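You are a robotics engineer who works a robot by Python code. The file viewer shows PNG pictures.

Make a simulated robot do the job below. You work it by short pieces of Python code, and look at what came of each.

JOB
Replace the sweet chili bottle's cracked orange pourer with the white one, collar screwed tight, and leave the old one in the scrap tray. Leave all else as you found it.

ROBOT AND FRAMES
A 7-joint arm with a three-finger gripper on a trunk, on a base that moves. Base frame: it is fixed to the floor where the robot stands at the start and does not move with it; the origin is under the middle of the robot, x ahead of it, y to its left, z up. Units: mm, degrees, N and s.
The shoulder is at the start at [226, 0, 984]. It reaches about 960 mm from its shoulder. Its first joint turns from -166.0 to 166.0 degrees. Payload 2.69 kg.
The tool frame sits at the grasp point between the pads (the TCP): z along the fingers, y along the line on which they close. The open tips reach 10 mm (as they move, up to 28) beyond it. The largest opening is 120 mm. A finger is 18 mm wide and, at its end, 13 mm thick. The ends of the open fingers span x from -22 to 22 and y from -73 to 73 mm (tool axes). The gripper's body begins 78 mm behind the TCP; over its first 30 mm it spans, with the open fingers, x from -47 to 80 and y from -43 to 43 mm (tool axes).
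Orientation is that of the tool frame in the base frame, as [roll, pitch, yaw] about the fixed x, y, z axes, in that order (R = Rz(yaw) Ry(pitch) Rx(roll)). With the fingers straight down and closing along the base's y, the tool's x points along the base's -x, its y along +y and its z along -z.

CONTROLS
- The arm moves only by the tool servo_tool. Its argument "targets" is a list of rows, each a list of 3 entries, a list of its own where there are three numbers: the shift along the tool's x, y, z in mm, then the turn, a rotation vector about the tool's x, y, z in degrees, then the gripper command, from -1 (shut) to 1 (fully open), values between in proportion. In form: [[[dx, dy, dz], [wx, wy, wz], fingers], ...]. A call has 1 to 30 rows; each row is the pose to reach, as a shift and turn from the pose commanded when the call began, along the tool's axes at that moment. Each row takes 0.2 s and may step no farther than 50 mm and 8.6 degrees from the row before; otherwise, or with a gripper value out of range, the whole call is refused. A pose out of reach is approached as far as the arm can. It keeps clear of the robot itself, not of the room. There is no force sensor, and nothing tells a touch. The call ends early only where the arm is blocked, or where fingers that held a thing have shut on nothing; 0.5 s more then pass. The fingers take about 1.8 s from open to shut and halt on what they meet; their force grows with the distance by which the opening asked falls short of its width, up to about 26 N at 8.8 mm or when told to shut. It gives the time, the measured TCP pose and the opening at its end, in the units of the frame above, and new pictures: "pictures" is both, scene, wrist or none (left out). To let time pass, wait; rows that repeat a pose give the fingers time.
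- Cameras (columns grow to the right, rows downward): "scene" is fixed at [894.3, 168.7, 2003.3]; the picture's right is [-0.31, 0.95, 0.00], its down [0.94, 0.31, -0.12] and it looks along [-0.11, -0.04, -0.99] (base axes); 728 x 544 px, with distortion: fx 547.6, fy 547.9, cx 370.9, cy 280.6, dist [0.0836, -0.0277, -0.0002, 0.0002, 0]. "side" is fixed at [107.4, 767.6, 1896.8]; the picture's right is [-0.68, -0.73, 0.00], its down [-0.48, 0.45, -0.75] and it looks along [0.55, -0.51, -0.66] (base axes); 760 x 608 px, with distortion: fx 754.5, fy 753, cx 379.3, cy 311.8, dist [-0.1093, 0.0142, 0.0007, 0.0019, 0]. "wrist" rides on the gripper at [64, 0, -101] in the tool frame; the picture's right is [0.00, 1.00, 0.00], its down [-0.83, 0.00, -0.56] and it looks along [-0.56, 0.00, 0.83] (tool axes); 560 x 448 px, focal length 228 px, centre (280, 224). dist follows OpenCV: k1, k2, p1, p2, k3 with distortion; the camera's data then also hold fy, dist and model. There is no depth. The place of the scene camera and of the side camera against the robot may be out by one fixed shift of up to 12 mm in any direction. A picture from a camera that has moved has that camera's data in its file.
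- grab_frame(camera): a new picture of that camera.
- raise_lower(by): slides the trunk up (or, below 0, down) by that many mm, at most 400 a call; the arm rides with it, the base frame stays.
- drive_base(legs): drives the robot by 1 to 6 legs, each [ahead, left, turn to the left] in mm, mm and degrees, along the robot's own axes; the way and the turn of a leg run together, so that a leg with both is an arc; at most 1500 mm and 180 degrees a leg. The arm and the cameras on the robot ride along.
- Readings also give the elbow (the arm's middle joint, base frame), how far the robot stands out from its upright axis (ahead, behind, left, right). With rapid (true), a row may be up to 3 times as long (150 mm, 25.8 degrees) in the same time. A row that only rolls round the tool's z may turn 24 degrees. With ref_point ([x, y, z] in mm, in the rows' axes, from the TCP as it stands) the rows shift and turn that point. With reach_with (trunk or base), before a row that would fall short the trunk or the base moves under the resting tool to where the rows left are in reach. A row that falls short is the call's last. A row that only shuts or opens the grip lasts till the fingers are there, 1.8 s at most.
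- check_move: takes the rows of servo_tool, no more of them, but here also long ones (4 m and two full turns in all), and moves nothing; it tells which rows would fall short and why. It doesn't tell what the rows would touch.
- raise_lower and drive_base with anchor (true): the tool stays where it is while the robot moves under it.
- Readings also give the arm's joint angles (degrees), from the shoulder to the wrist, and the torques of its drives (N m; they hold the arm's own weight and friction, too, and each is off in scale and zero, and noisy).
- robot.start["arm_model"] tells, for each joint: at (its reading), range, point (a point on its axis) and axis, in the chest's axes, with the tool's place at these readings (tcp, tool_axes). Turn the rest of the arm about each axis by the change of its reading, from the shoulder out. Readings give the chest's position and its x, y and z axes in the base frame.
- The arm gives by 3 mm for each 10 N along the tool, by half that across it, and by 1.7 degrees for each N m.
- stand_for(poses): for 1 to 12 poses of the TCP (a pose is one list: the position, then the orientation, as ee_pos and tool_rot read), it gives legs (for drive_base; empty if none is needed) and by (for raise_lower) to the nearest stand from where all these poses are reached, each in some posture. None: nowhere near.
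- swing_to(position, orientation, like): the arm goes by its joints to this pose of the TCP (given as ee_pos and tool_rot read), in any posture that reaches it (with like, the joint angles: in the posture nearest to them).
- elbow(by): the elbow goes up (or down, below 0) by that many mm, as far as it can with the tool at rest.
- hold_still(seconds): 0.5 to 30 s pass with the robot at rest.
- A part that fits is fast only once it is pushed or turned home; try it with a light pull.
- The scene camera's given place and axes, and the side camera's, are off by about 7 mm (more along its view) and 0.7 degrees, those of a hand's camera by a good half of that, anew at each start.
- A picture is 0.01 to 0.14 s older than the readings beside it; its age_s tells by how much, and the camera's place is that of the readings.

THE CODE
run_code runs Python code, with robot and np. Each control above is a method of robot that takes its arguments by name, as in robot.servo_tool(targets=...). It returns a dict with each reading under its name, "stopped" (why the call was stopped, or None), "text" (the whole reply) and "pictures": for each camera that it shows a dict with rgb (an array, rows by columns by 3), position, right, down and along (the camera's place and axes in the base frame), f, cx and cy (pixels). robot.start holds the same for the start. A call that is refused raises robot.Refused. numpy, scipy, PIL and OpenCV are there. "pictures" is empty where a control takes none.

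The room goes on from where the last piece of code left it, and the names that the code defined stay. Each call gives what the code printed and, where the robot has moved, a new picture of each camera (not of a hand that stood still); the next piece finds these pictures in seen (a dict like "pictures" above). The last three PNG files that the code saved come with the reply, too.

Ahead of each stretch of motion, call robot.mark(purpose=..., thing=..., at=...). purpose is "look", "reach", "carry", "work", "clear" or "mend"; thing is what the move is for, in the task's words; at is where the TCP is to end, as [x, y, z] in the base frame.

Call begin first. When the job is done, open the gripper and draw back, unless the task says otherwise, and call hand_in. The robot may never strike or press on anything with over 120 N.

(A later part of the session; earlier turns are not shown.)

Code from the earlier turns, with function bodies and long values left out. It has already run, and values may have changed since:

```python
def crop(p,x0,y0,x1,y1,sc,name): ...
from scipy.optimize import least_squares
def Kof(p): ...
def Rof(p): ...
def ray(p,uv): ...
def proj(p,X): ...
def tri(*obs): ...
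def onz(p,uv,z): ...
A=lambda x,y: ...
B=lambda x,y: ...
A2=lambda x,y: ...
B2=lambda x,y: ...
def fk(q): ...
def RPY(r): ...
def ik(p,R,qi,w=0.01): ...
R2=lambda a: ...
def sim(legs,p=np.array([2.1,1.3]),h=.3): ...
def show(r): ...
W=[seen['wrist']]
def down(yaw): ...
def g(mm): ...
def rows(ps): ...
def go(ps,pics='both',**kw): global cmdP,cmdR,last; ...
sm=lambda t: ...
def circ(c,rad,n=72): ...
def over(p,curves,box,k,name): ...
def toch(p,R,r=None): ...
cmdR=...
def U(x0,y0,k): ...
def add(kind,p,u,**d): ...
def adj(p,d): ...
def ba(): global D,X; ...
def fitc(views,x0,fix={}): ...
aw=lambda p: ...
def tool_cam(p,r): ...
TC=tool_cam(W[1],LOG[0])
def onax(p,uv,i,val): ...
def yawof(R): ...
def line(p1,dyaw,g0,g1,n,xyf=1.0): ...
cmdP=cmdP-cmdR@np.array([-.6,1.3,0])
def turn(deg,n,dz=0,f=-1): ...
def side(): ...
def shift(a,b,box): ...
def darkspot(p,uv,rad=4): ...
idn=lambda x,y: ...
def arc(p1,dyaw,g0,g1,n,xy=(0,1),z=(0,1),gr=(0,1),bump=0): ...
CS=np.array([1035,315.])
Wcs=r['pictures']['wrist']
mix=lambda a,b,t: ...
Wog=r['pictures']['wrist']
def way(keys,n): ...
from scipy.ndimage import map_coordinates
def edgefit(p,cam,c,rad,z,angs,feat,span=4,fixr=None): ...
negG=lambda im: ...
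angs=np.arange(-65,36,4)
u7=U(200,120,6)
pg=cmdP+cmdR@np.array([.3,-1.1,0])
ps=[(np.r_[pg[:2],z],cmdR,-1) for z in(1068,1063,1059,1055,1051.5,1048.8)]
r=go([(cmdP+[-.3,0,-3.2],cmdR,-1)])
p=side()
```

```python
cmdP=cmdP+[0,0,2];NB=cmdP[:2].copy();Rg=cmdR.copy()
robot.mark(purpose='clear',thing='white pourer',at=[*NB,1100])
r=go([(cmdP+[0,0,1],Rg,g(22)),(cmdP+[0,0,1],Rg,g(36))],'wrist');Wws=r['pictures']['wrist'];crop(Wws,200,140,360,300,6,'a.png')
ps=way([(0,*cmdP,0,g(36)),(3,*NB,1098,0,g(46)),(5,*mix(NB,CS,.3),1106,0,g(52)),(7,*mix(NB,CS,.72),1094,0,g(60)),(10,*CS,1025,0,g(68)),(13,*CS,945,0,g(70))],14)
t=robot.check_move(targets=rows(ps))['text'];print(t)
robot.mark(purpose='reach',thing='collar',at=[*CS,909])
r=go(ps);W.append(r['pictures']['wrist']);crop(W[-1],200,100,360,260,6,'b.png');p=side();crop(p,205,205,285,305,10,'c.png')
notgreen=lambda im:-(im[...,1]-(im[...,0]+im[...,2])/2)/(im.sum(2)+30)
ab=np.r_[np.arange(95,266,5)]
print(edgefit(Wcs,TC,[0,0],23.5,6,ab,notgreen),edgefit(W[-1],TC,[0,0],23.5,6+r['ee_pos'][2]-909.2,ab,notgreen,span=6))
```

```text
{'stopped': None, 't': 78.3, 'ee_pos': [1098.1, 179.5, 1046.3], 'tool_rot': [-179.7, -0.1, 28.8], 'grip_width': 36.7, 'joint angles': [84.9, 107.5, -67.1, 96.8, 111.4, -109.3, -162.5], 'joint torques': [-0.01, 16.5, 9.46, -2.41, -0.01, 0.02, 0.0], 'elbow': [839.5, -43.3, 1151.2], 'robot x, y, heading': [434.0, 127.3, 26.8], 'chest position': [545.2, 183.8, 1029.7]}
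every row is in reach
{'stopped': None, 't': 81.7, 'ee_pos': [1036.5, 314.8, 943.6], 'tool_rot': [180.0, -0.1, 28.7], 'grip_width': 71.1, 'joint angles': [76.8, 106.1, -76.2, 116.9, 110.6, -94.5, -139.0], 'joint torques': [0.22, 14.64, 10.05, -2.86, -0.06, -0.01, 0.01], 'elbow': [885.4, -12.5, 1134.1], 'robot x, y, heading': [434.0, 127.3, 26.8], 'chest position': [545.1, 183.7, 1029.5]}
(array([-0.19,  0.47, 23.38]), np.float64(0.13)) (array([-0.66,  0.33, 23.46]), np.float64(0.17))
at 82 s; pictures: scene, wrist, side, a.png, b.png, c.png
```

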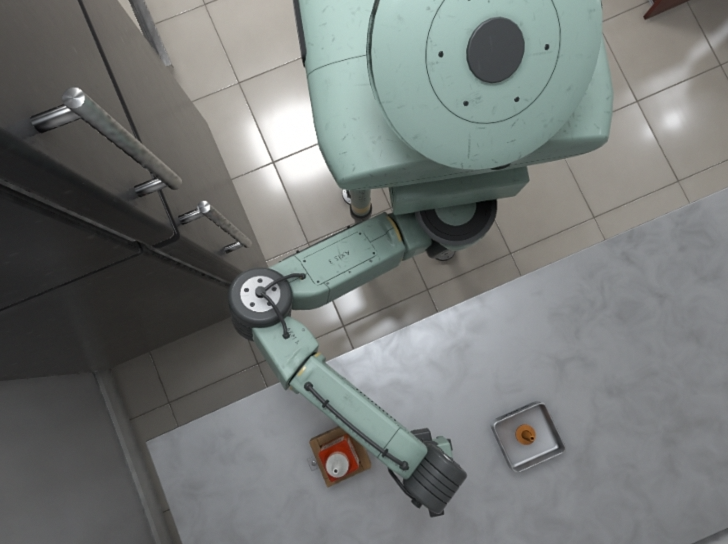

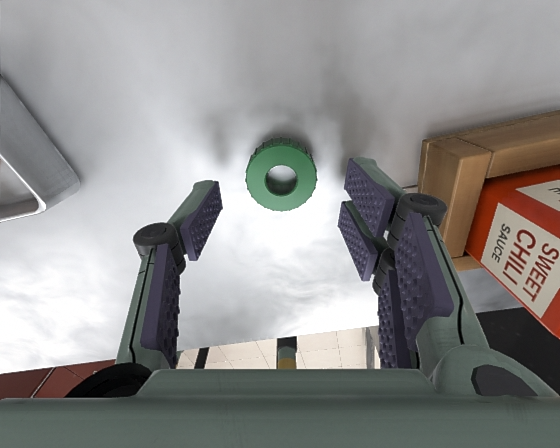

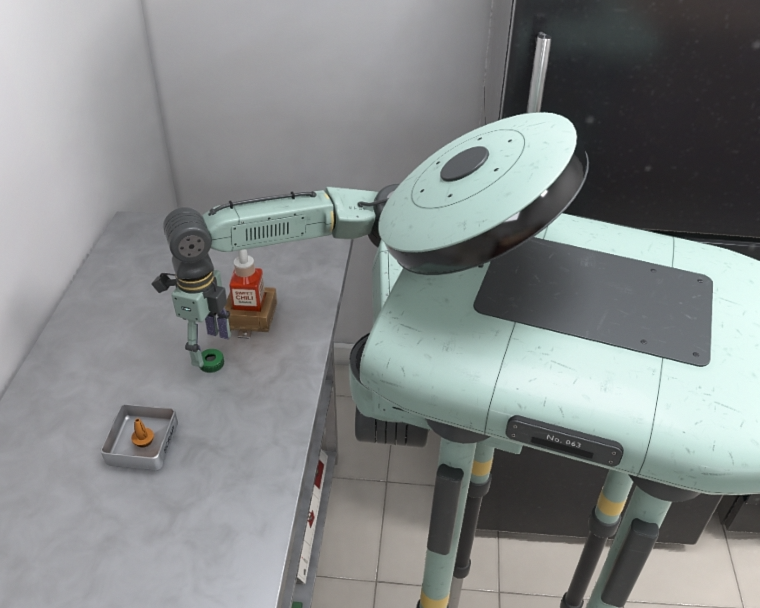

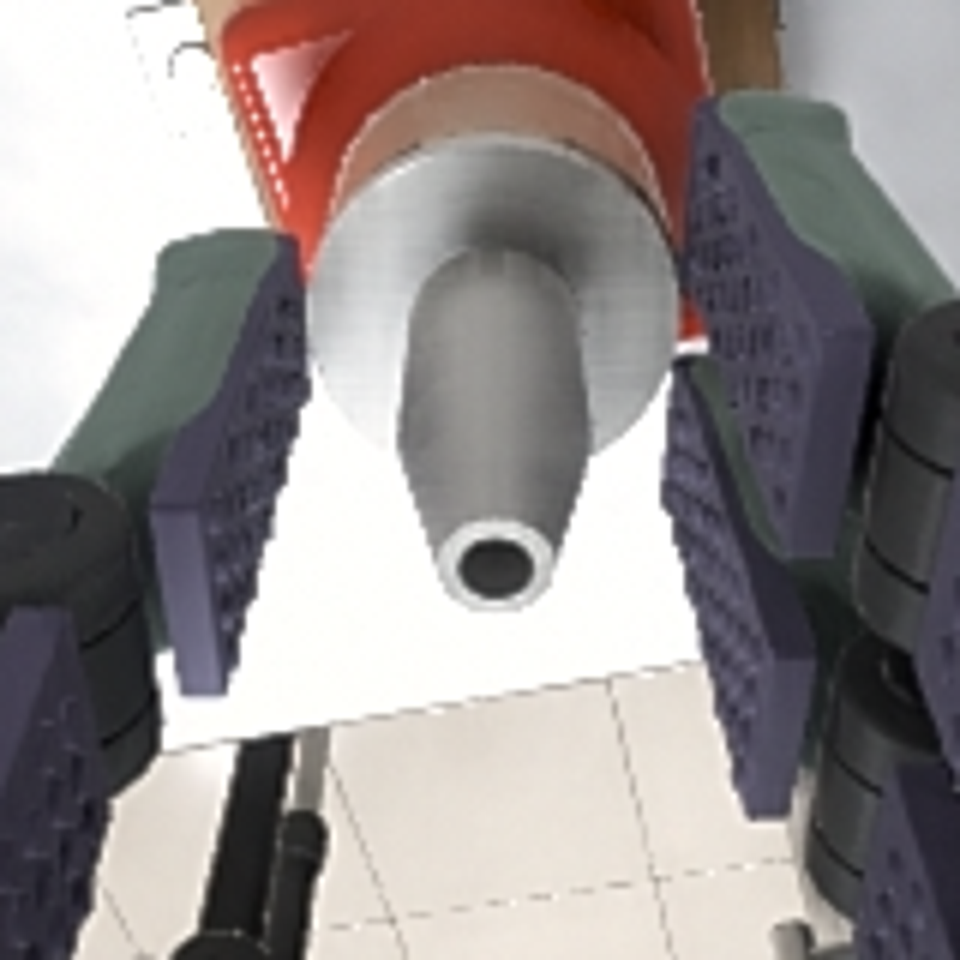

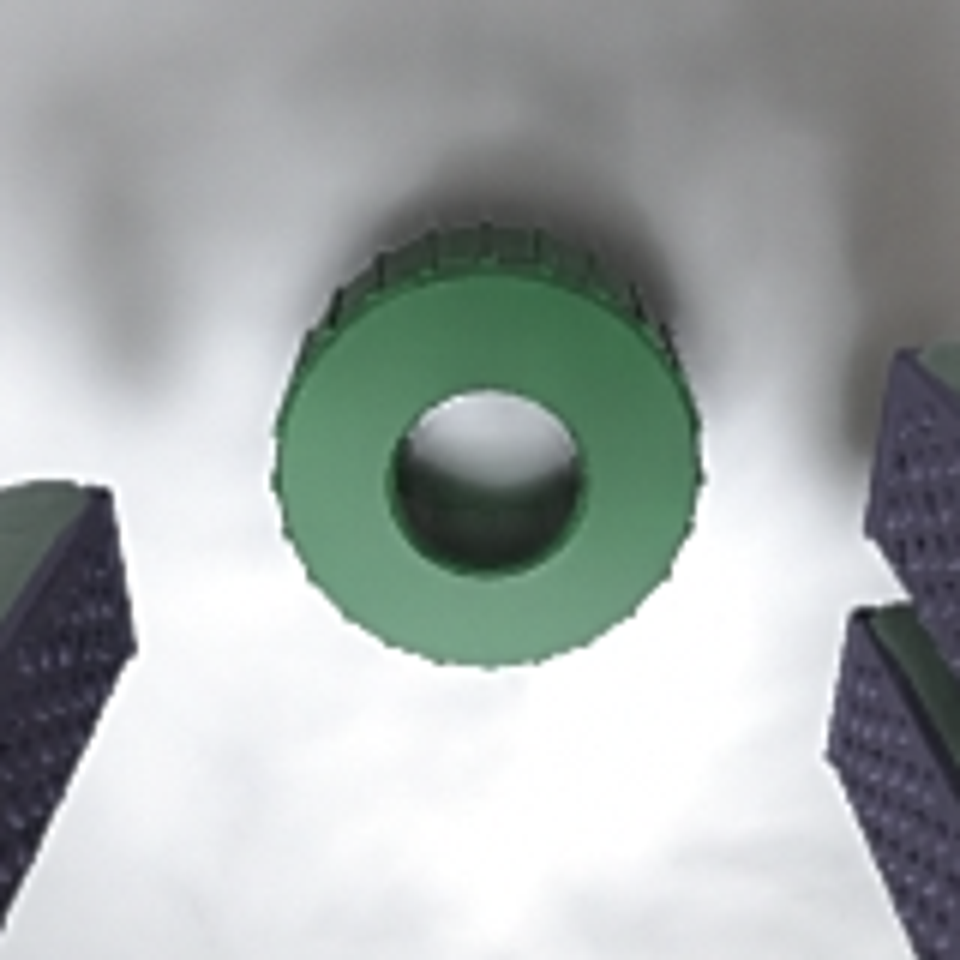

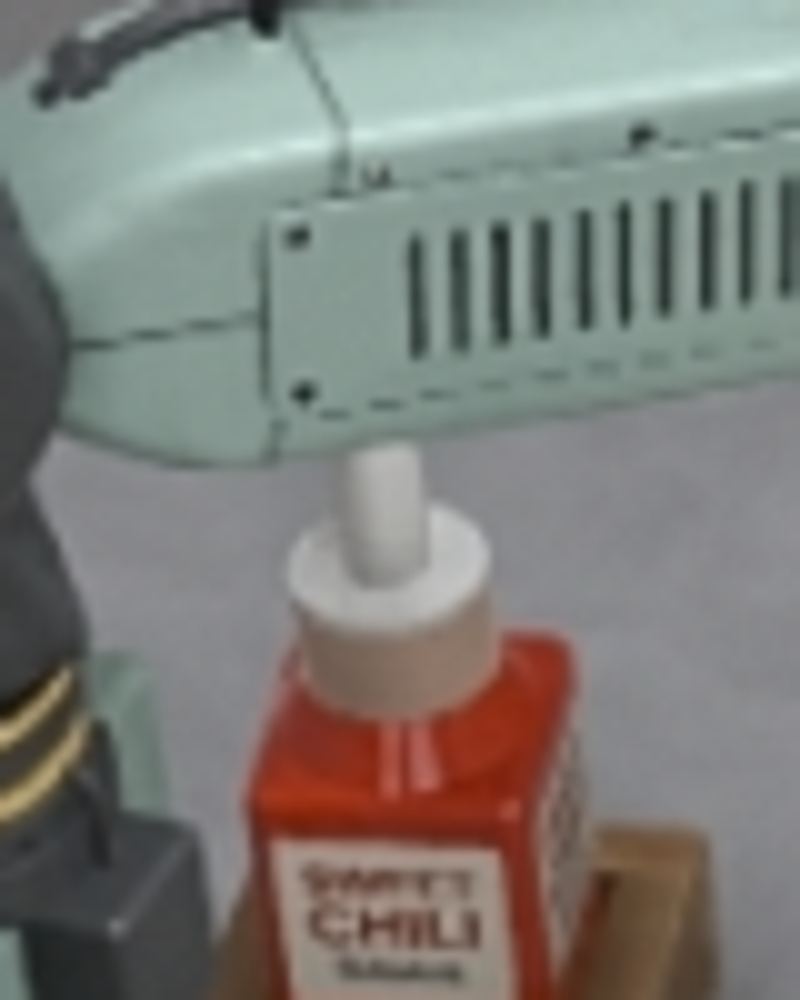

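```python
cmdP=cmdP-[0,0,2]
pg=cmdP+cmdR@np.array([-.4,-.1,0]);pg[2]=909.2
robot.mark(purpose='reach',thing='collar',at=pg.tolist())
r=go(line(pg,0,g(70),g(57),4)+[(pg,cmdR,-1)],'wrist');Wcg=r['pictures']['wrist'];crop(Wcg,200,120,360,280,6,'a.png')
print(edgefit(Wcg,TC,[0,0],23.5,6,np.arange(115,246,5),notgreen))
a=cmdP[:2].copy()
ps=way([(0,*cmdP,0,-1),(2,*a,945,0,-1),(6,*mix(a,NB,.2),1075,0,-1),(9,*mix(a,NB,.62),1112,0,-1),(12,*mix(a,NB,.95),1112,0,-1),(14,*NB,1102,0,-1)],14)
t=robot.check_move(targets=rows(ps))['text'];print(t)
if t.startswith('every') and 43<r['grip_width']<48:
    robot.mark(purpose='carry',thing='collar: over the white pourer onto the neck',at=[*NB,1043])
    r=go(ps);W.append(r['pictures']['wrist']);crop(W[-1],200,90,360,250,6,'b.png');p=side();crop(p,205,205,285,305,10,'c.png')
    print(edgefit(W[-1],TC,[0,0],19,r['ee_pos'][2]-1002,np.arange(-60,61,4),negG,fixr=19),edgefit(W[16],TC,[0,0],19,102.3,np.arange(-60,61,4),negG,fixr=19))
```

```text
{'stopped': None, 't': 83.9, 'ee_pos': [1035.6, 315.6, 908.8], 'tool_rot': [-180.0, 0.2, 28.8], 'grip_width': 45.3, 'joint angles': [76.8, 104.0, -79.9, 119.1, 107.1, -91.8, -137.9], 'joint torques': [-0.02, 14.69, 9.8, -2.14, 0.02, -0.03, 0.03], 'elbow': [885.0, -16.0, 1124.4], 'robot x, y, heading': [434.0, 127.3, 26.8], 'chest position': [544.8, 185.5, 1029.7]}
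(array([ 1.01,  0.49, 23.39]), np.float64(0.25))
every row is in reach
{'stopped': None, 't': 87.1, 'ee_pos': [1098.6, 178.7, 1102.7], 'tool_rot': [-180.0, 0.2, 28.8], 'grip_width': 45.3, 'joint angles': [82.2, 111.0, -63.2, 90.0, 113.2, -115.0, -163.7], 'joint torques': [-0.82, 16.81, 9.15, -2.79, -0.11, 0.04, -0.01], 'elbow': [852.8, -22.2, 1172.9], 'robot x, y, heading': [434.1, 127.3, 26.8], 'chest position': [544.8, 185.5, 1029.9]}
(array([-1.1,  1.2, 19. ]), np.float64(0.08)) (array([-0.33,  0.08, 19.  ]), np.float64(0.11))
at 87 s; pictures: scene, wrist, side, a.png, b.png, c.png
```

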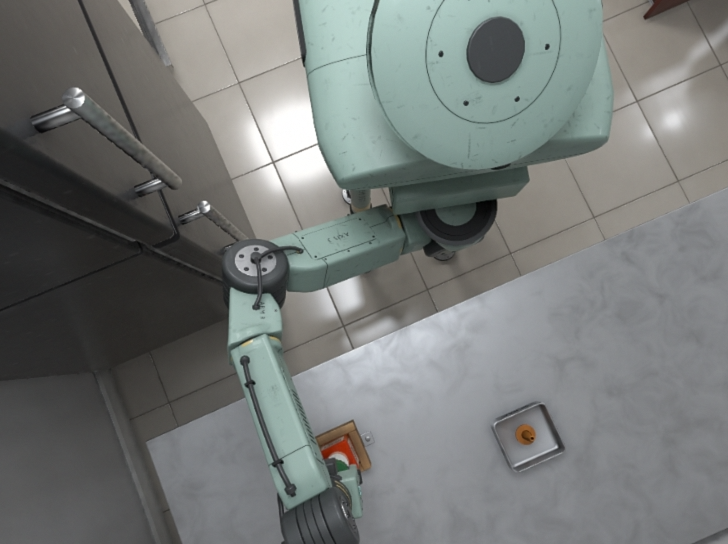

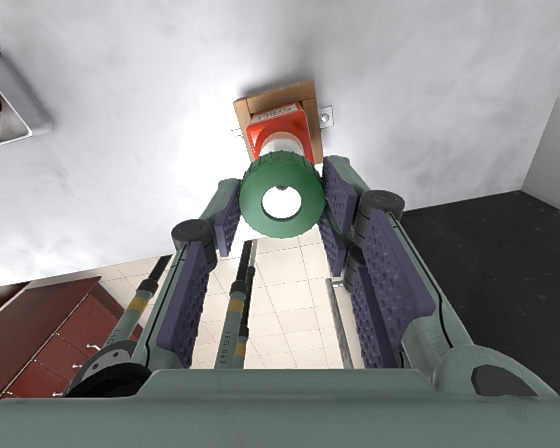

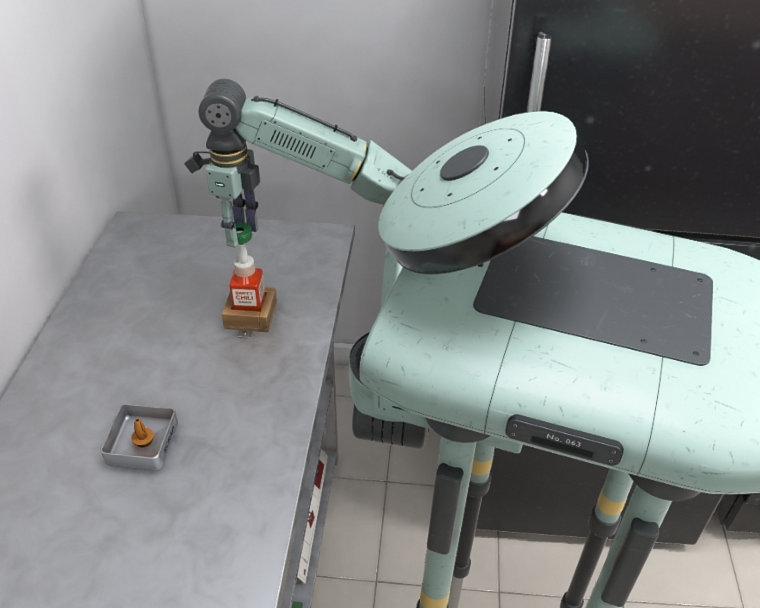

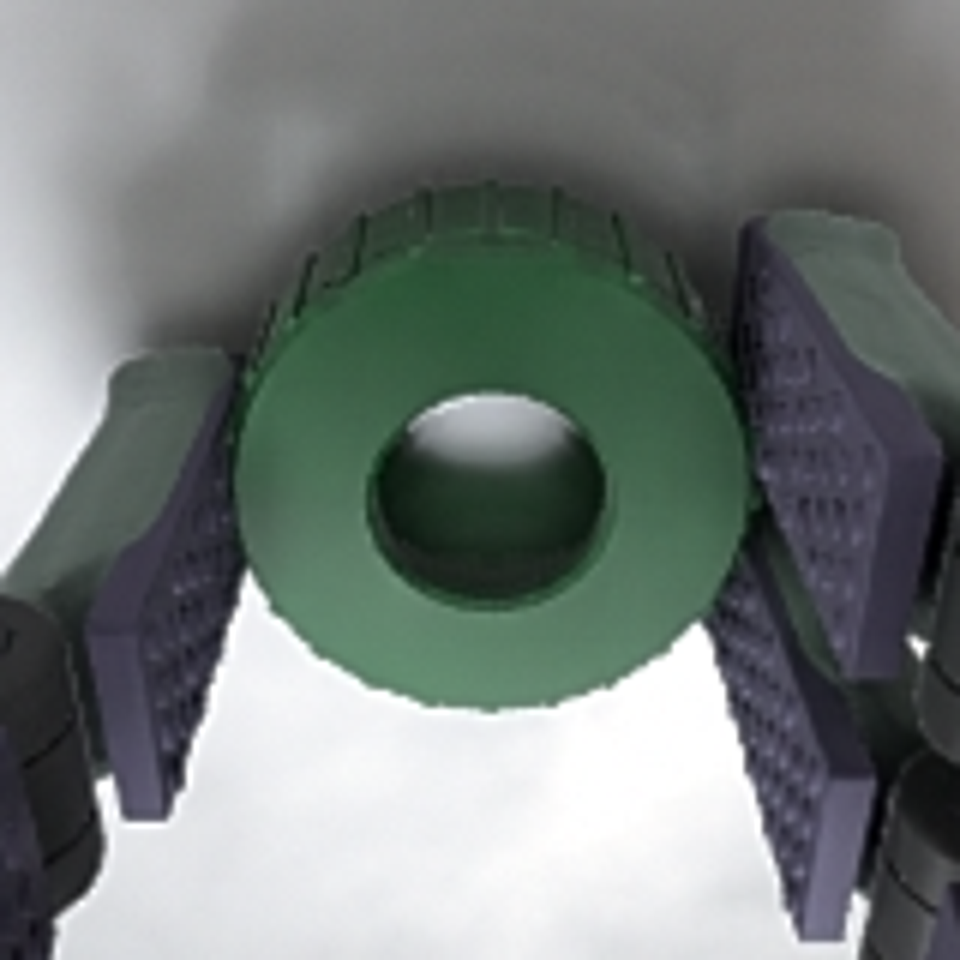

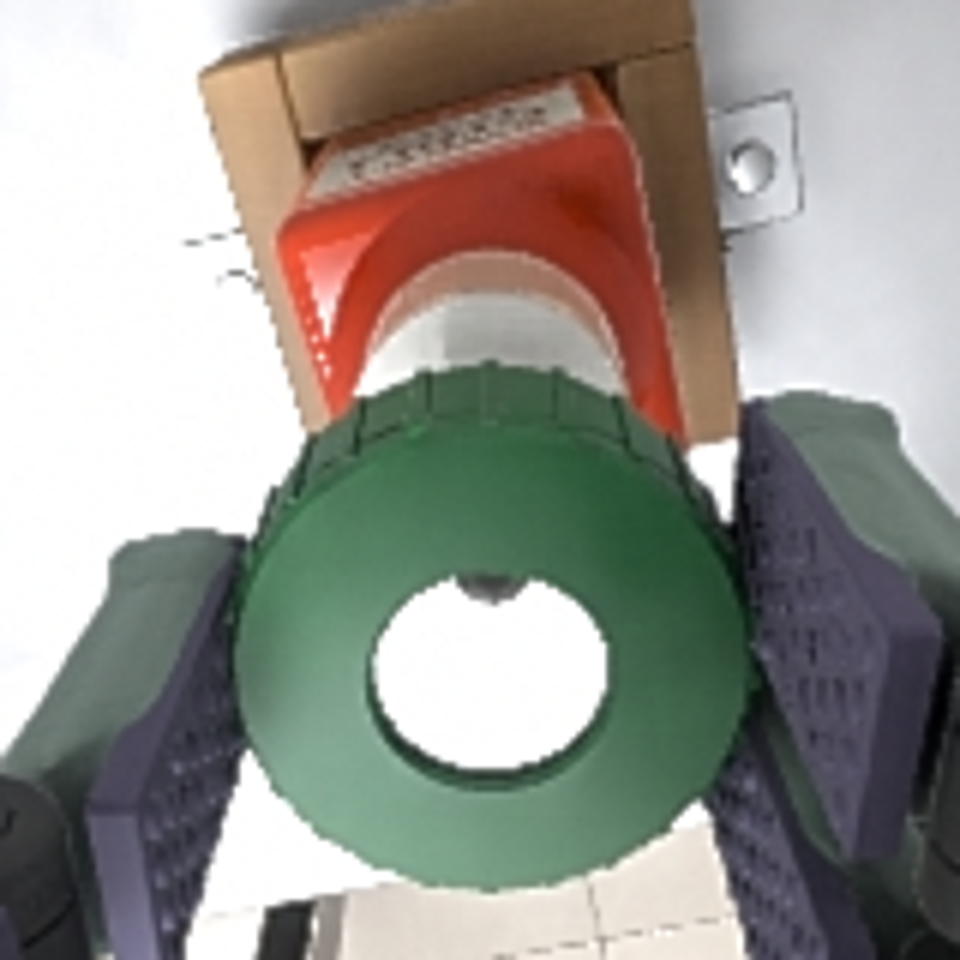

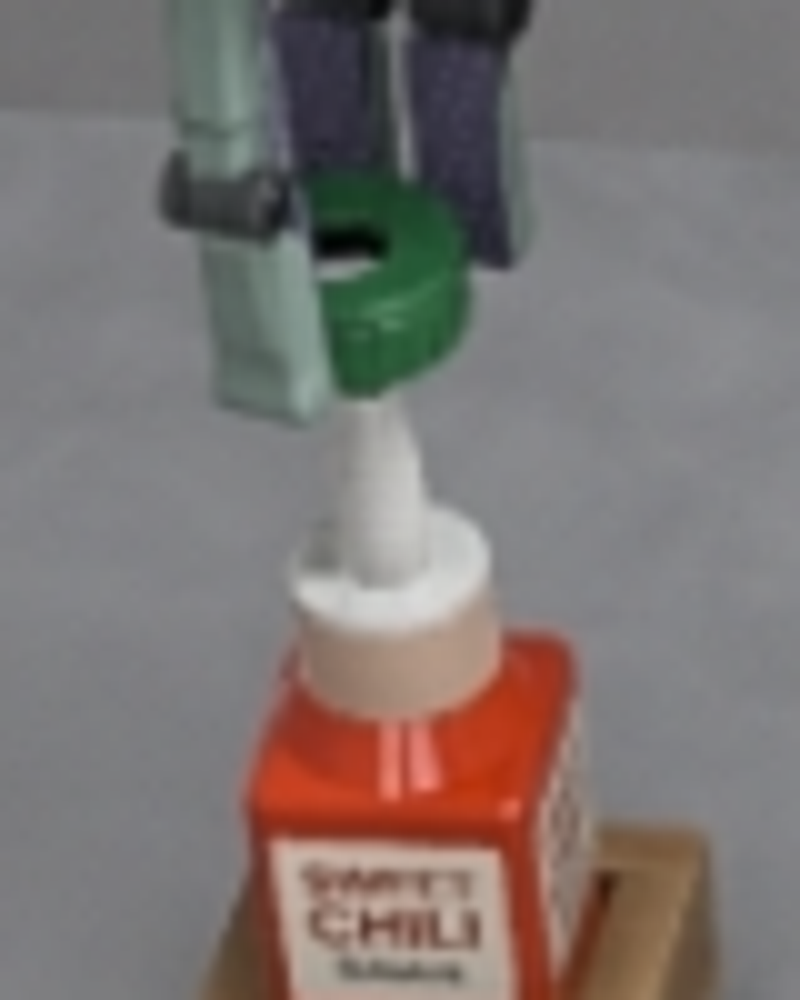

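```python
pg=cmdP+cmdR@np.array([-1.7,.6,0]);pg[2]=1053
r=go(line(pg,0,-1,-1,6,2));W.append(r['pictures']['wrist']);crop(W[-1],200,140,360,300,6,'b.png');p=side();crop(p,205,205,285,305,10,'c.png')
an=np.arange(-30,31,3)
for w,z in((W[15],1048.5),(W[-1],r['ee_pos'][2])):
    q=darkspot(w,proj(TC,[0,1,z-1066.3])[0],6);q=darkspot(w,q,6)
    print(edgefit(w,TC,[0,0],19,z-1002,an,negG,span=3,fixr=19),edgefit(w,TC,[0,0],23.5,6,np.r_[115:160:5,205:246:5],notgreen,fixr=23.4),q,onax(TC,q,2,z-1066.3))
```

```text
{'stopped': None, 't': 88.6, 'ee_pos': [1096.1, 178.1, 1052.9], 'tool_rot': [-180.0, 0.2, 28.8], 'grip_width': 45.3, 'joint angles': [84.4, 106.7, -65.6, 96.5, 110.7, -111.2, -162.1], 'joint torques': [0.29, 17.16, 9.64, -2.22, -0.12, 0.1, 0.06], 'elbow': [845.1, -40.1, 1147.8], 'robot x, y, heading': [434.0, 127.3, 26.8], 'chest position': [544.8, 185.5, 1029.4]}
(array([-0.43,  0.38, 19.  ]), np.float64(0.09)) (array([ 0.1 ,  0.36, 23.5 ]), np.float64(0.26)) (np.float64(283.24613013358083), np.float64(230.38063906659153)) [  0.17   0.98 -17.8 ]
(array([ 1.52,  0.67, 19.  ]), np.float64(0.12)) (array([ 0.98,  0.33, 23.5 ]), np.float64(0.27)) (np.float64(282.00259195260435), np.float64(223.26680654982312)) [  1.12   0.44 -13.4 ]
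at 89 s; pictures: scene, wrist, side, b.png, c.png
```

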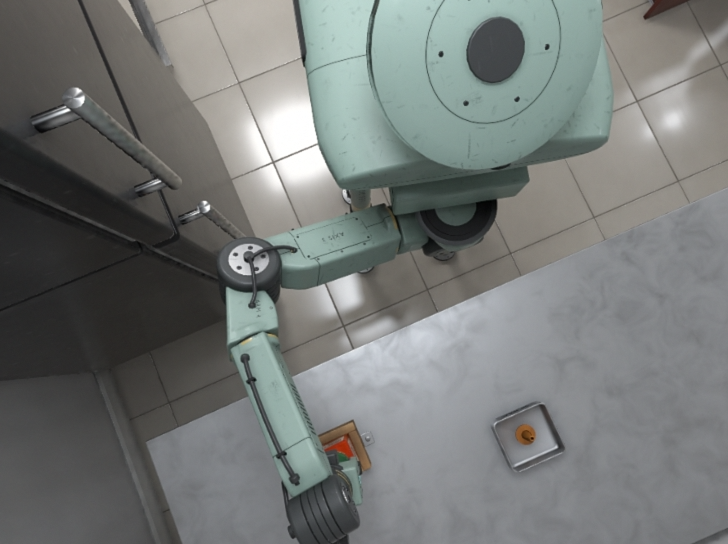

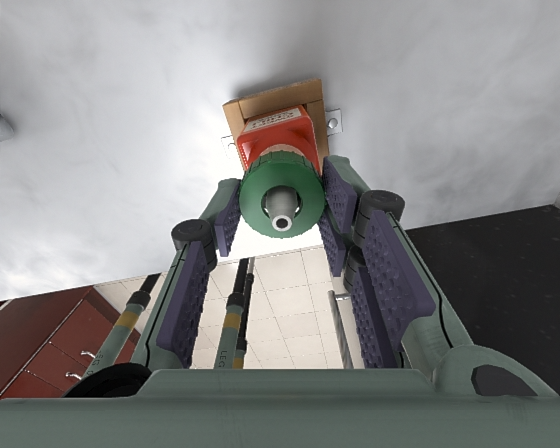

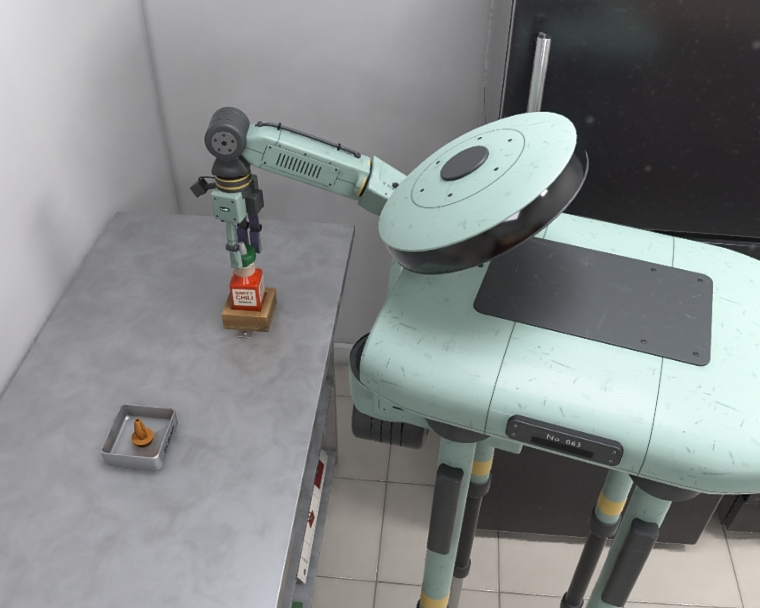

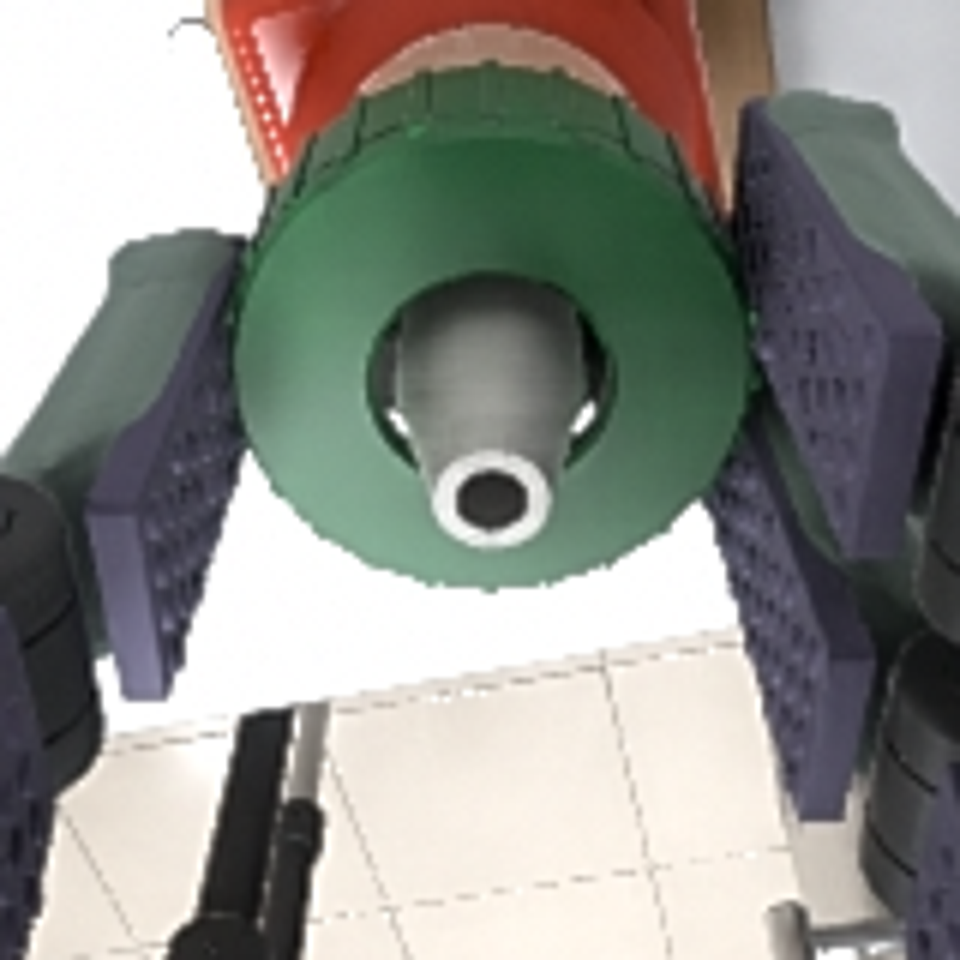

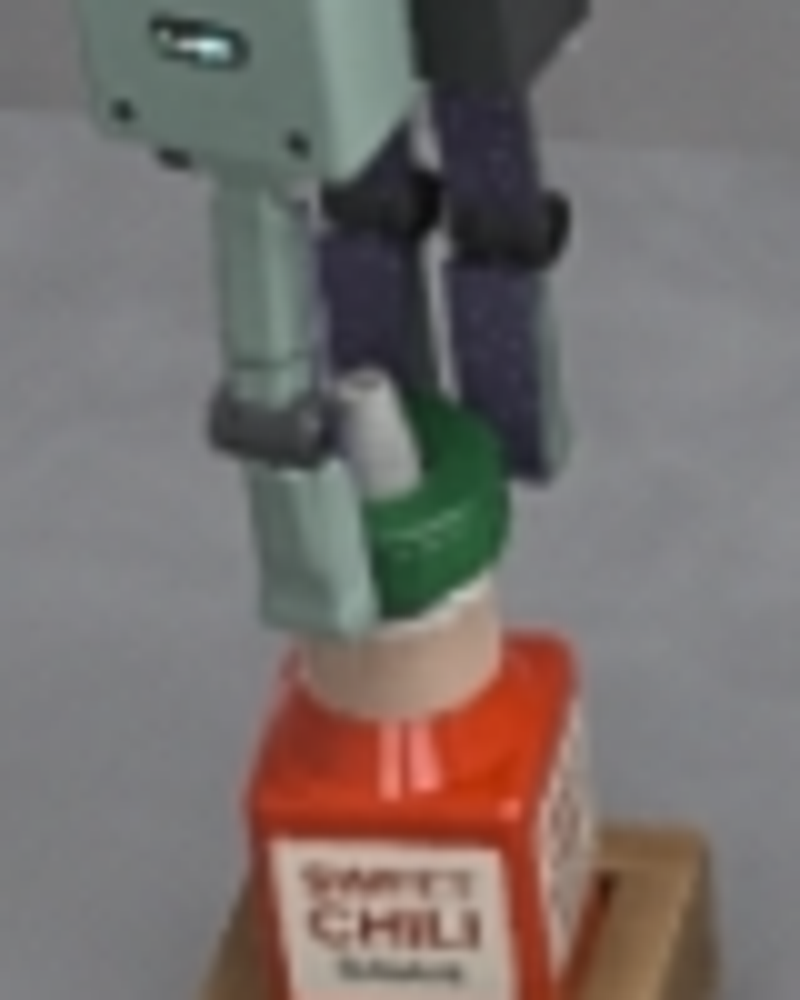

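```python
pg=cmdP+cmdR@np.array([.7,0,0]);print(pg)
r=go([(np.r_[pg[:2],z],cmdR,-1) for z in(1050,1047,1044,1041)]);W.append(r['pictures']['wrist']);crop(W[-1],200,140,360,300,6,'b.png');p=side();crop(p,205,215,285,305,10,'c.png')
def rel(w,zg):
    q=darkspot(w,proj(TC,[0,1,zg])[0],7);q=darkspot(w,q,7)
    c=edgefit(w,TC,[0,0],23.5,6,np.r_[115:150:4,212:246:4],notgreen,fixr=23.4)[0]
    return np.round(q,1),c[:2],round(6-onax(TC,q,0,c[0])[2],2)
print('tip above collar top: now',rel(W[-1],-23))
for i,zg in((4,-30),(6,-27),(8,-26),(9,-23),(12,-23),(14,-25),(15,-18)): print(i,rel(W[i],zg))
```

```text
[1096.55  180.6  1053.  ]
{'stopped': None, 't': 89.7, 'ee_pos': [1096.7, 177.5, 1041.8], 'tool_rot': [-180.0, 0.1, 28.7], 'grip_width': 45.3, 'joint angles': [84.5, 105.5, -66.1, 97.5, 109.8, -110.6, -161.7], 'joint torques': [0.21, 15.29, 7.83, -1.58, -0.22, 0.03, 0.0], 'elbow': [847.4, -43.5, 1139.7], 'robot x, y, heading': [434.0, 127.3, 26.8], 'chest position': [544.3, 185.4, 1029.6]}
tip above collar top: now (array([282.3, 234.5]), array([0.89, 0.42]), np.float64(27.94))
4 (array([283.9, 248.4]), array([1.59, 0.4 ]), np.float64(38.16))
6 (array([283.5, 243.1]), array([1.45, 0.33]), np.float64(34.59))
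8 (array([284. , 241.1]), array([3.16, 0.41]), np.float64(35.47))
9 (array([284. , 235.8]), array([2.95, 0.27]), np.float64(31.59))
12 (array([284.9, 236. ]), array([1.89, 0.73]), np.float64(30.37))
14 (array([283.8, 239.7]), array([0.29, 0.51]), np.float64(30.82))
15 (array([283.3, 230.3]), array([0.17, 0.35]), np.float64(23.77))
at 90 s; pictures: scene, wrist, side, b.png, c.png
```

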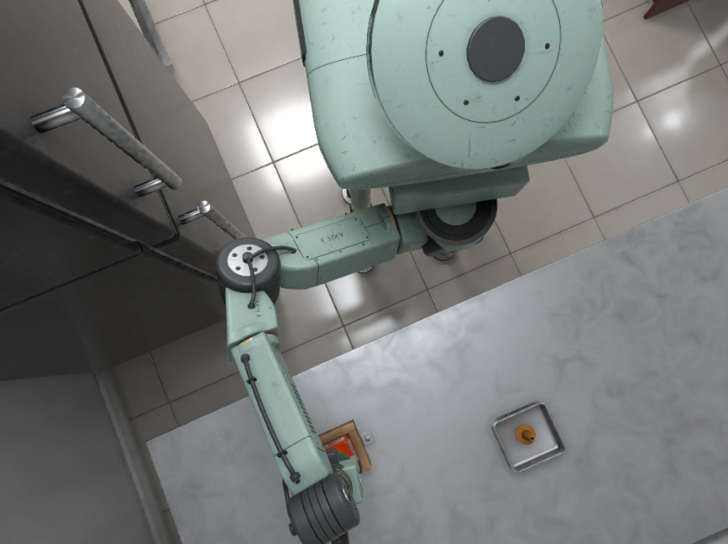

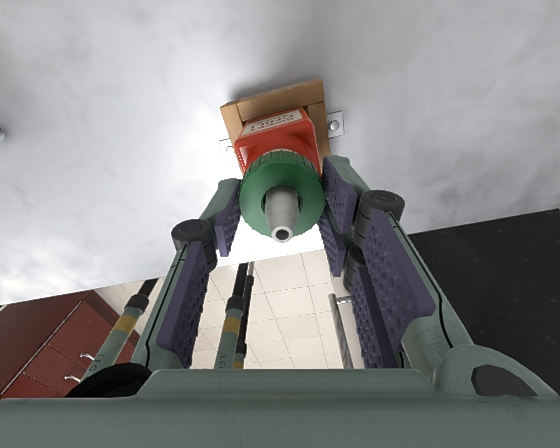

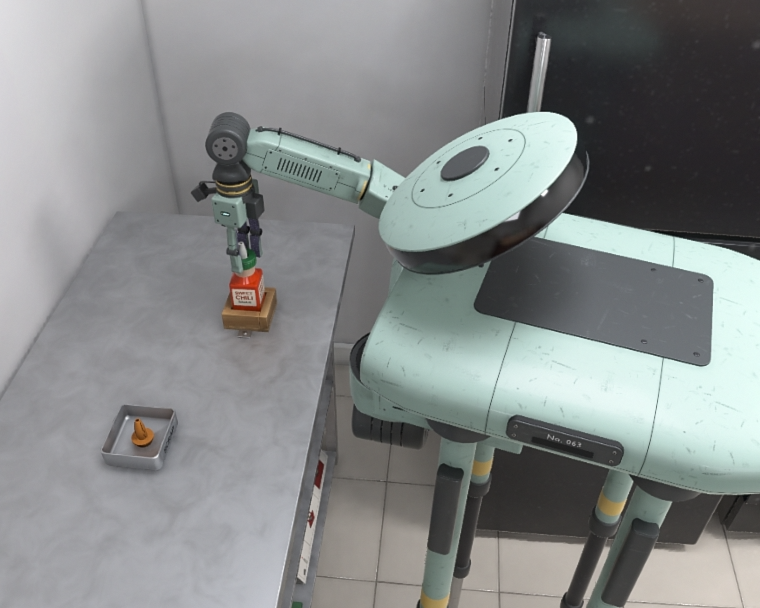

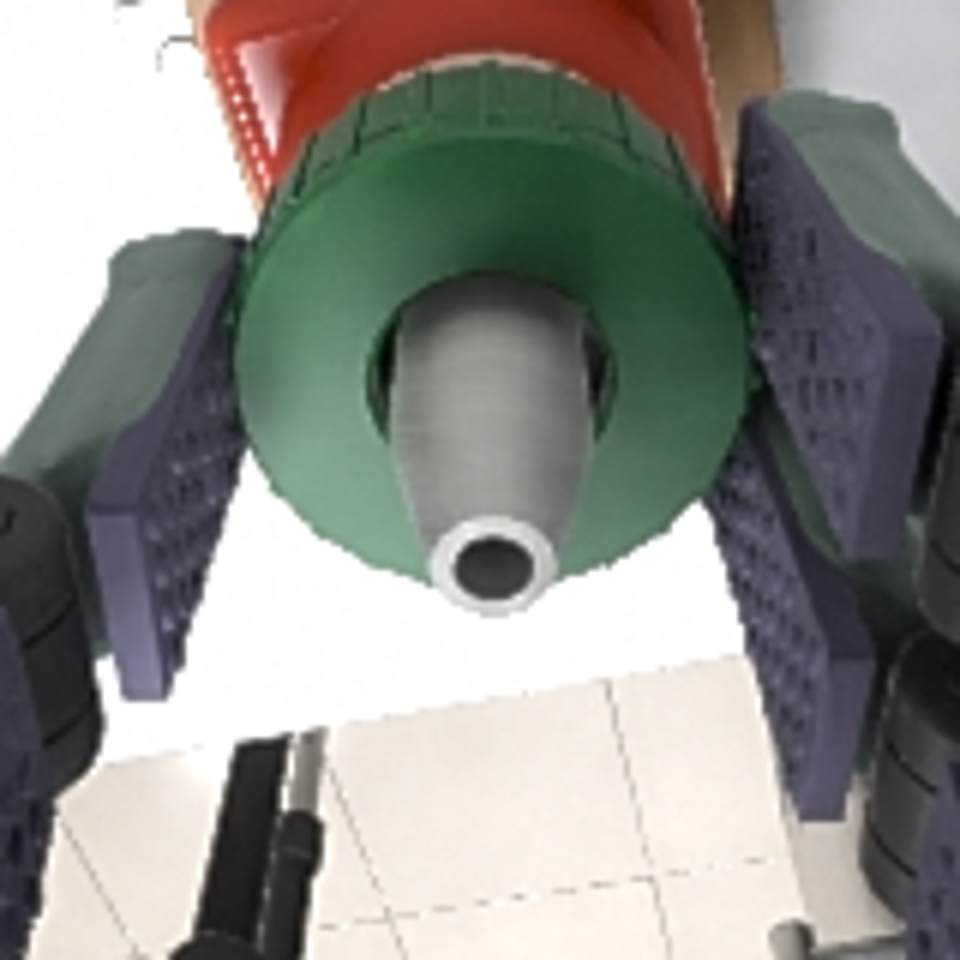

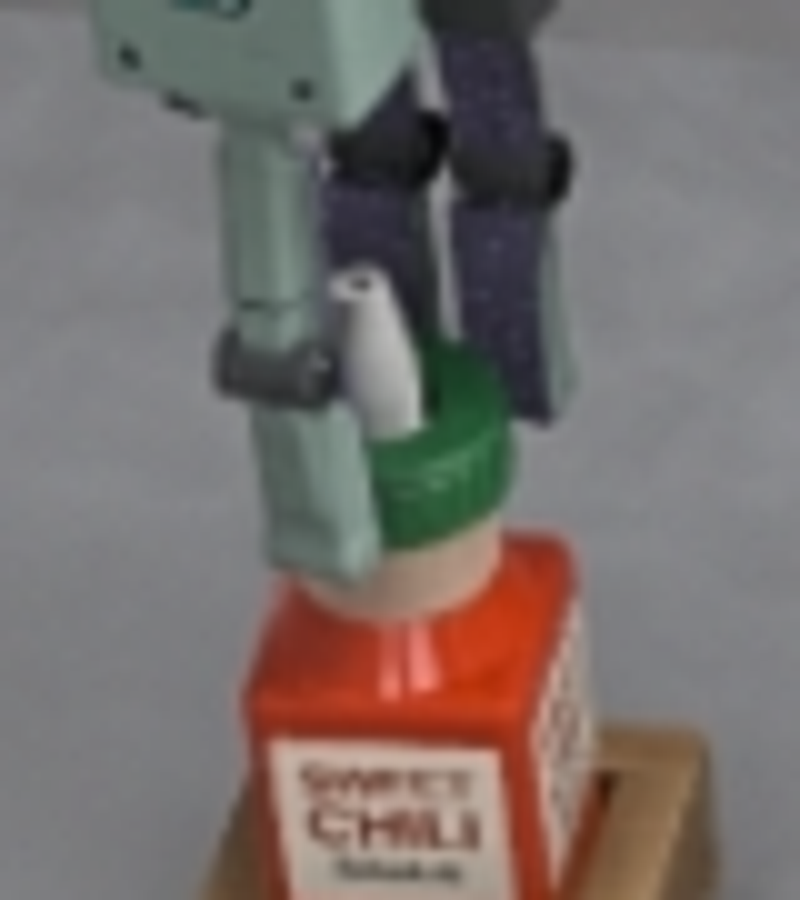

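```python
robot.mark(purpose='work',thing='collar: screw it on',at=[1097.5,178.3,1038])
y=yawof(cmdR);p0=cmdP.copy();n=19
ps=[(p0+np.array([.8,0,-2.8])*i/n+[0,0,-.8*min(i/3,1)],down(y-327*i/n),-1) for i in range(1,n+1)]
r=go(ps);W.append(r['pictures']['wrist']);crop(W[-1],200,140,360,300,6,'b.png');p=side();crop(p,205,215,285,305,10,'c.png');print(rel(W[-1],-25))
```

```text
{'stopped': None, 't': 93.9, 'ee_pos': [1097.2, 178.2, 1040.5], 'tool_rot': [180.0, 0.2, 62.2], 'grip_width': 45.3, 'joint angles': [87.3, 112.5, -72.1, 97.8, 115.3, -103.5, 161.9], 'joint torques': [-0.91, 14.12, 8.53, -2.93, 0.09, 1.06, 0.1], 'elbow': [825.2, -36.9, 1179.1], 'robot x, y, heading': [434.0, 127.3, 26.8], 'chest position': [544.4, 185.4, 1029.6]}
(array([283.4, 238.2]), array([1.03, 0.51]), np.float64(30.79))
at 94 s; pictures: scene, wrist, side, b.png, c.png
```

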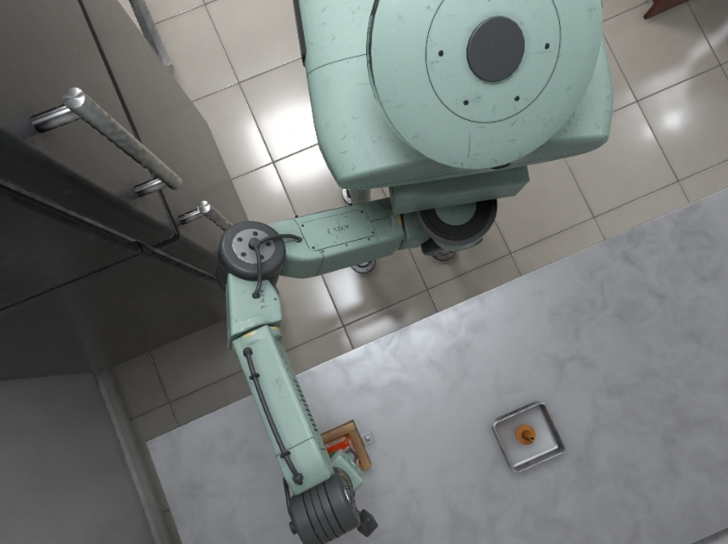

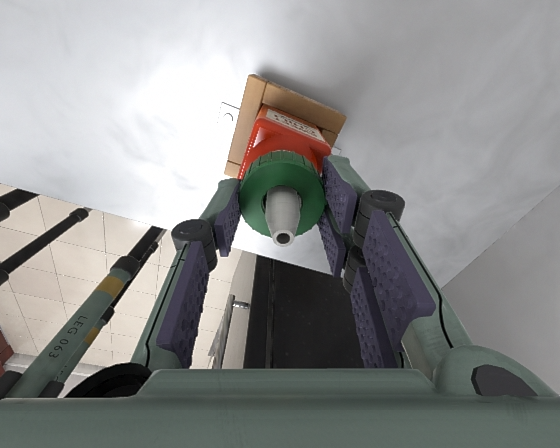

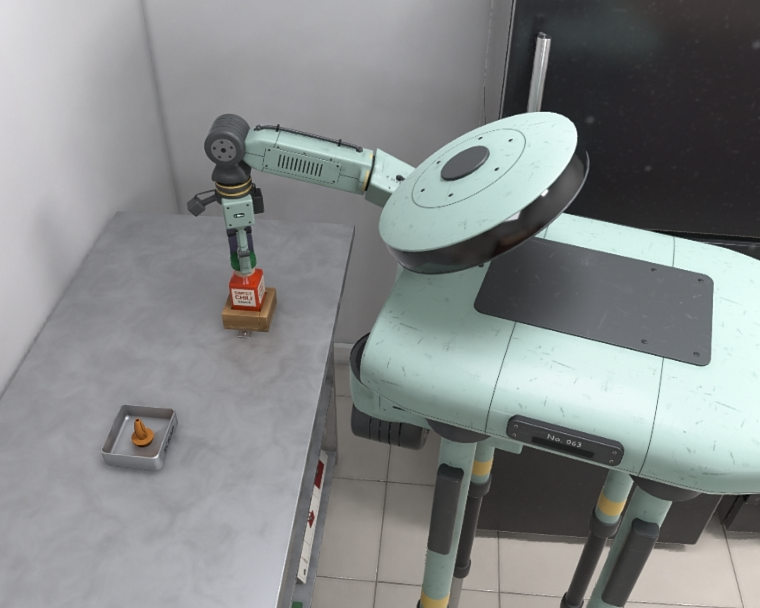

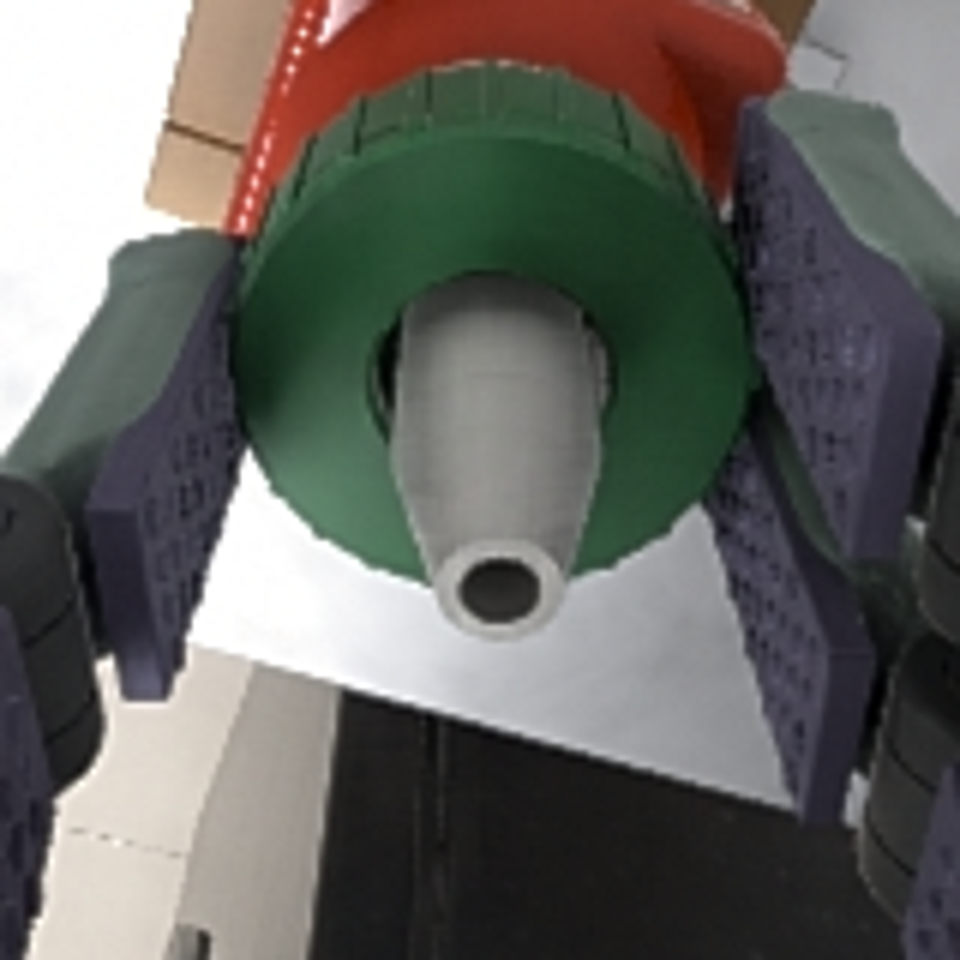

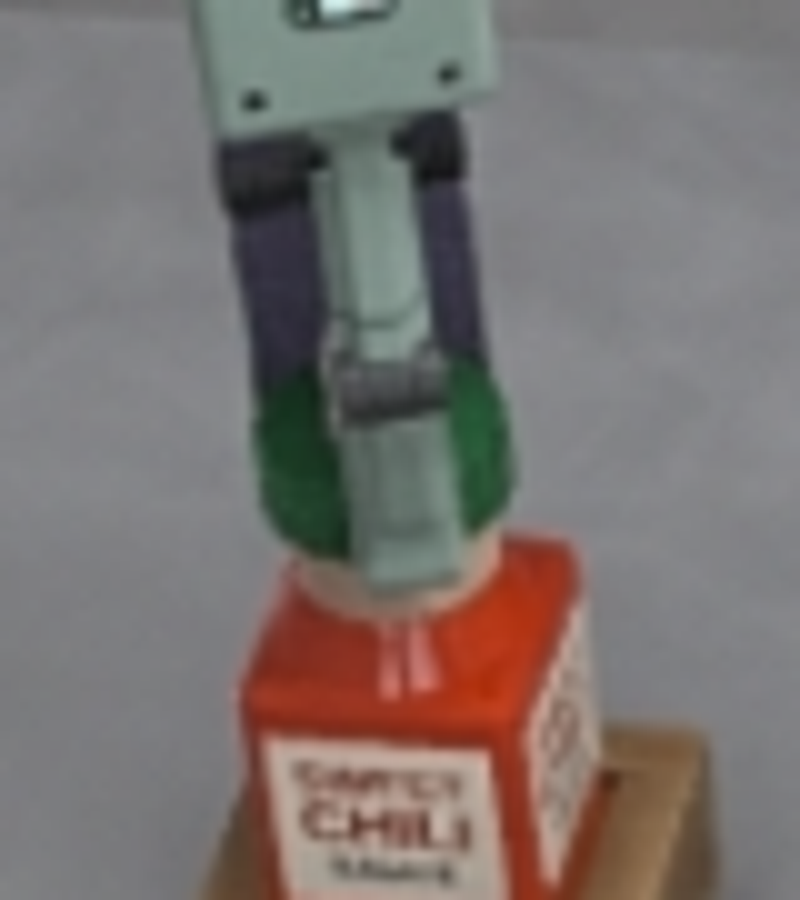

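```python
AXC=np.array([1097.6,180.3])
def regrip(z,deg=327):
    pg=np.r_[AXC,z];y=yawof(cmdR);n=int(np.ceil(deg/23.5))
    return go([(pg,cmdR,-1),(pg,cmdR,g(62))]+[(pg,down(y+deg*i/n),g(62)) for i in range(1,n+1)]+[(pg,down(y+deg),-1)],'wrist')
for k,(z,zg) in enumerate(((1040.5,-25),(1038,-27))):
    robot.mark(purpose='work',thing='collar: take a new grip and screw it on',at=[1097.5,178.3,z-3])
    r=regrip(z);W.append(r['pictures']['wrist']);print(rel(W[-1],zg))
    if r['stopped'] or not 44<r['grip_width']<48: break
    r=go(turn(-327,17,-3.4));W.append(r['pictures']['wrist']);crop(W[-1],200,140,360,300,6,'ab'[k]+'.png');print(rel(W[-1],zg-3))
    if r['stopped'] or abs(r['joint torques'][6])>.3: break
p=side();crop(p,205,215,285,305,10,'c.png')
```

```text
{'stopped': None, 't': 98.8, 'ee_pos': [1100.6, 179.6, 1040.5], 'tool_rot': [-179.8, -0.1, 29.0], 'grip_width': 45.8, 'joint angles': [84.9, 106.7, -67.3, 97.4, 110.7, -109.3, -162.6], 'joint torques': [-0.29, 16.3, 9.62, -2.53, -0.03, -0.04, -0.08], 'elbow': [842.0, -40.8, 1145.5], 'robot x, y, heading': [434.0, 127.3, 26.8], 'chest position': [544.8, 185.5, 1029.6]}
(array([282.3, 241. ]), array([-0.26,  0.46]), np.float64(31.03))
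{'stopped': None, 't': 102.6, 'ee_pos': [1097.2, 178.5, 1039.7], 'tool_rot': [179.9, -0.3, 61.8], 'grip_width': 45.8, 'joint angles': [87.6, 113.1, -72.7, 97.8, 116.0, -102.4, 161.8], 'joint torques': [0.99, 15.3, 7.4, -2.84, -0.28, -0.36, 0.08], 'elbow': [825.2, -37.3, 1179.5], 'robot x, y, heading': [434.0, 127.3, 26.8], 'chest position': [544.5, 185.6, 1029.3]}
(array([282.8, 244.9]), array([-0.08,  0.5 ]), np.float64(33.93))
{'stopped': None, 't': 107.5, 'ee_pos': [1097.4, 178.1, 1039.5], 'tool_rot': [-179.9, -0.1, 28.9], 'grip_width': 46.2, 'joint angles': [85.2, 106.8, -67.8, 97.8, 110.9, -108.5, -162.6], 'joint torques': [-0.04, 17.26, 9.55, -2.32, -0.13, -0.04, 0.1], 'elbow': [840.4, -42.5, 1146.3], 'robot x, y, heading': [434.0, 127.3, 26.8], 'chest position': [544.8, 185.5, 1030.1]}
(array([282.3, 243.8]), array([0.29, 0.5 ]), np.float64(33.64))
{'stopped': None, 't': 111.3, 'ee_pos': [1098.6, 178.8, 1036.0], 'tool_rot': [-179.9, -0.3, 61.8], 'grip_width': 46.2, 'joint angles': [87.5, 112.3, -72.4, 98.1, 115.3, -102.8, 162.2], 'joint torques': [-1.37, 15.69, 8.69, -2.05, 0.41, 0.17, 0.1], 'elbow': [824.4, -39.9, 1175.8], 'robot x, y, heading': [434.1, 127.3, 26.8], 'chest position': [544.7, 185.3, 1029.4]}
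(array([283.1, 247.7]), array([0.56, 0.65]), np.float64(36.47))
at 111 s; pictures: scene, wrist, side, a.png, b.png, c.png
```

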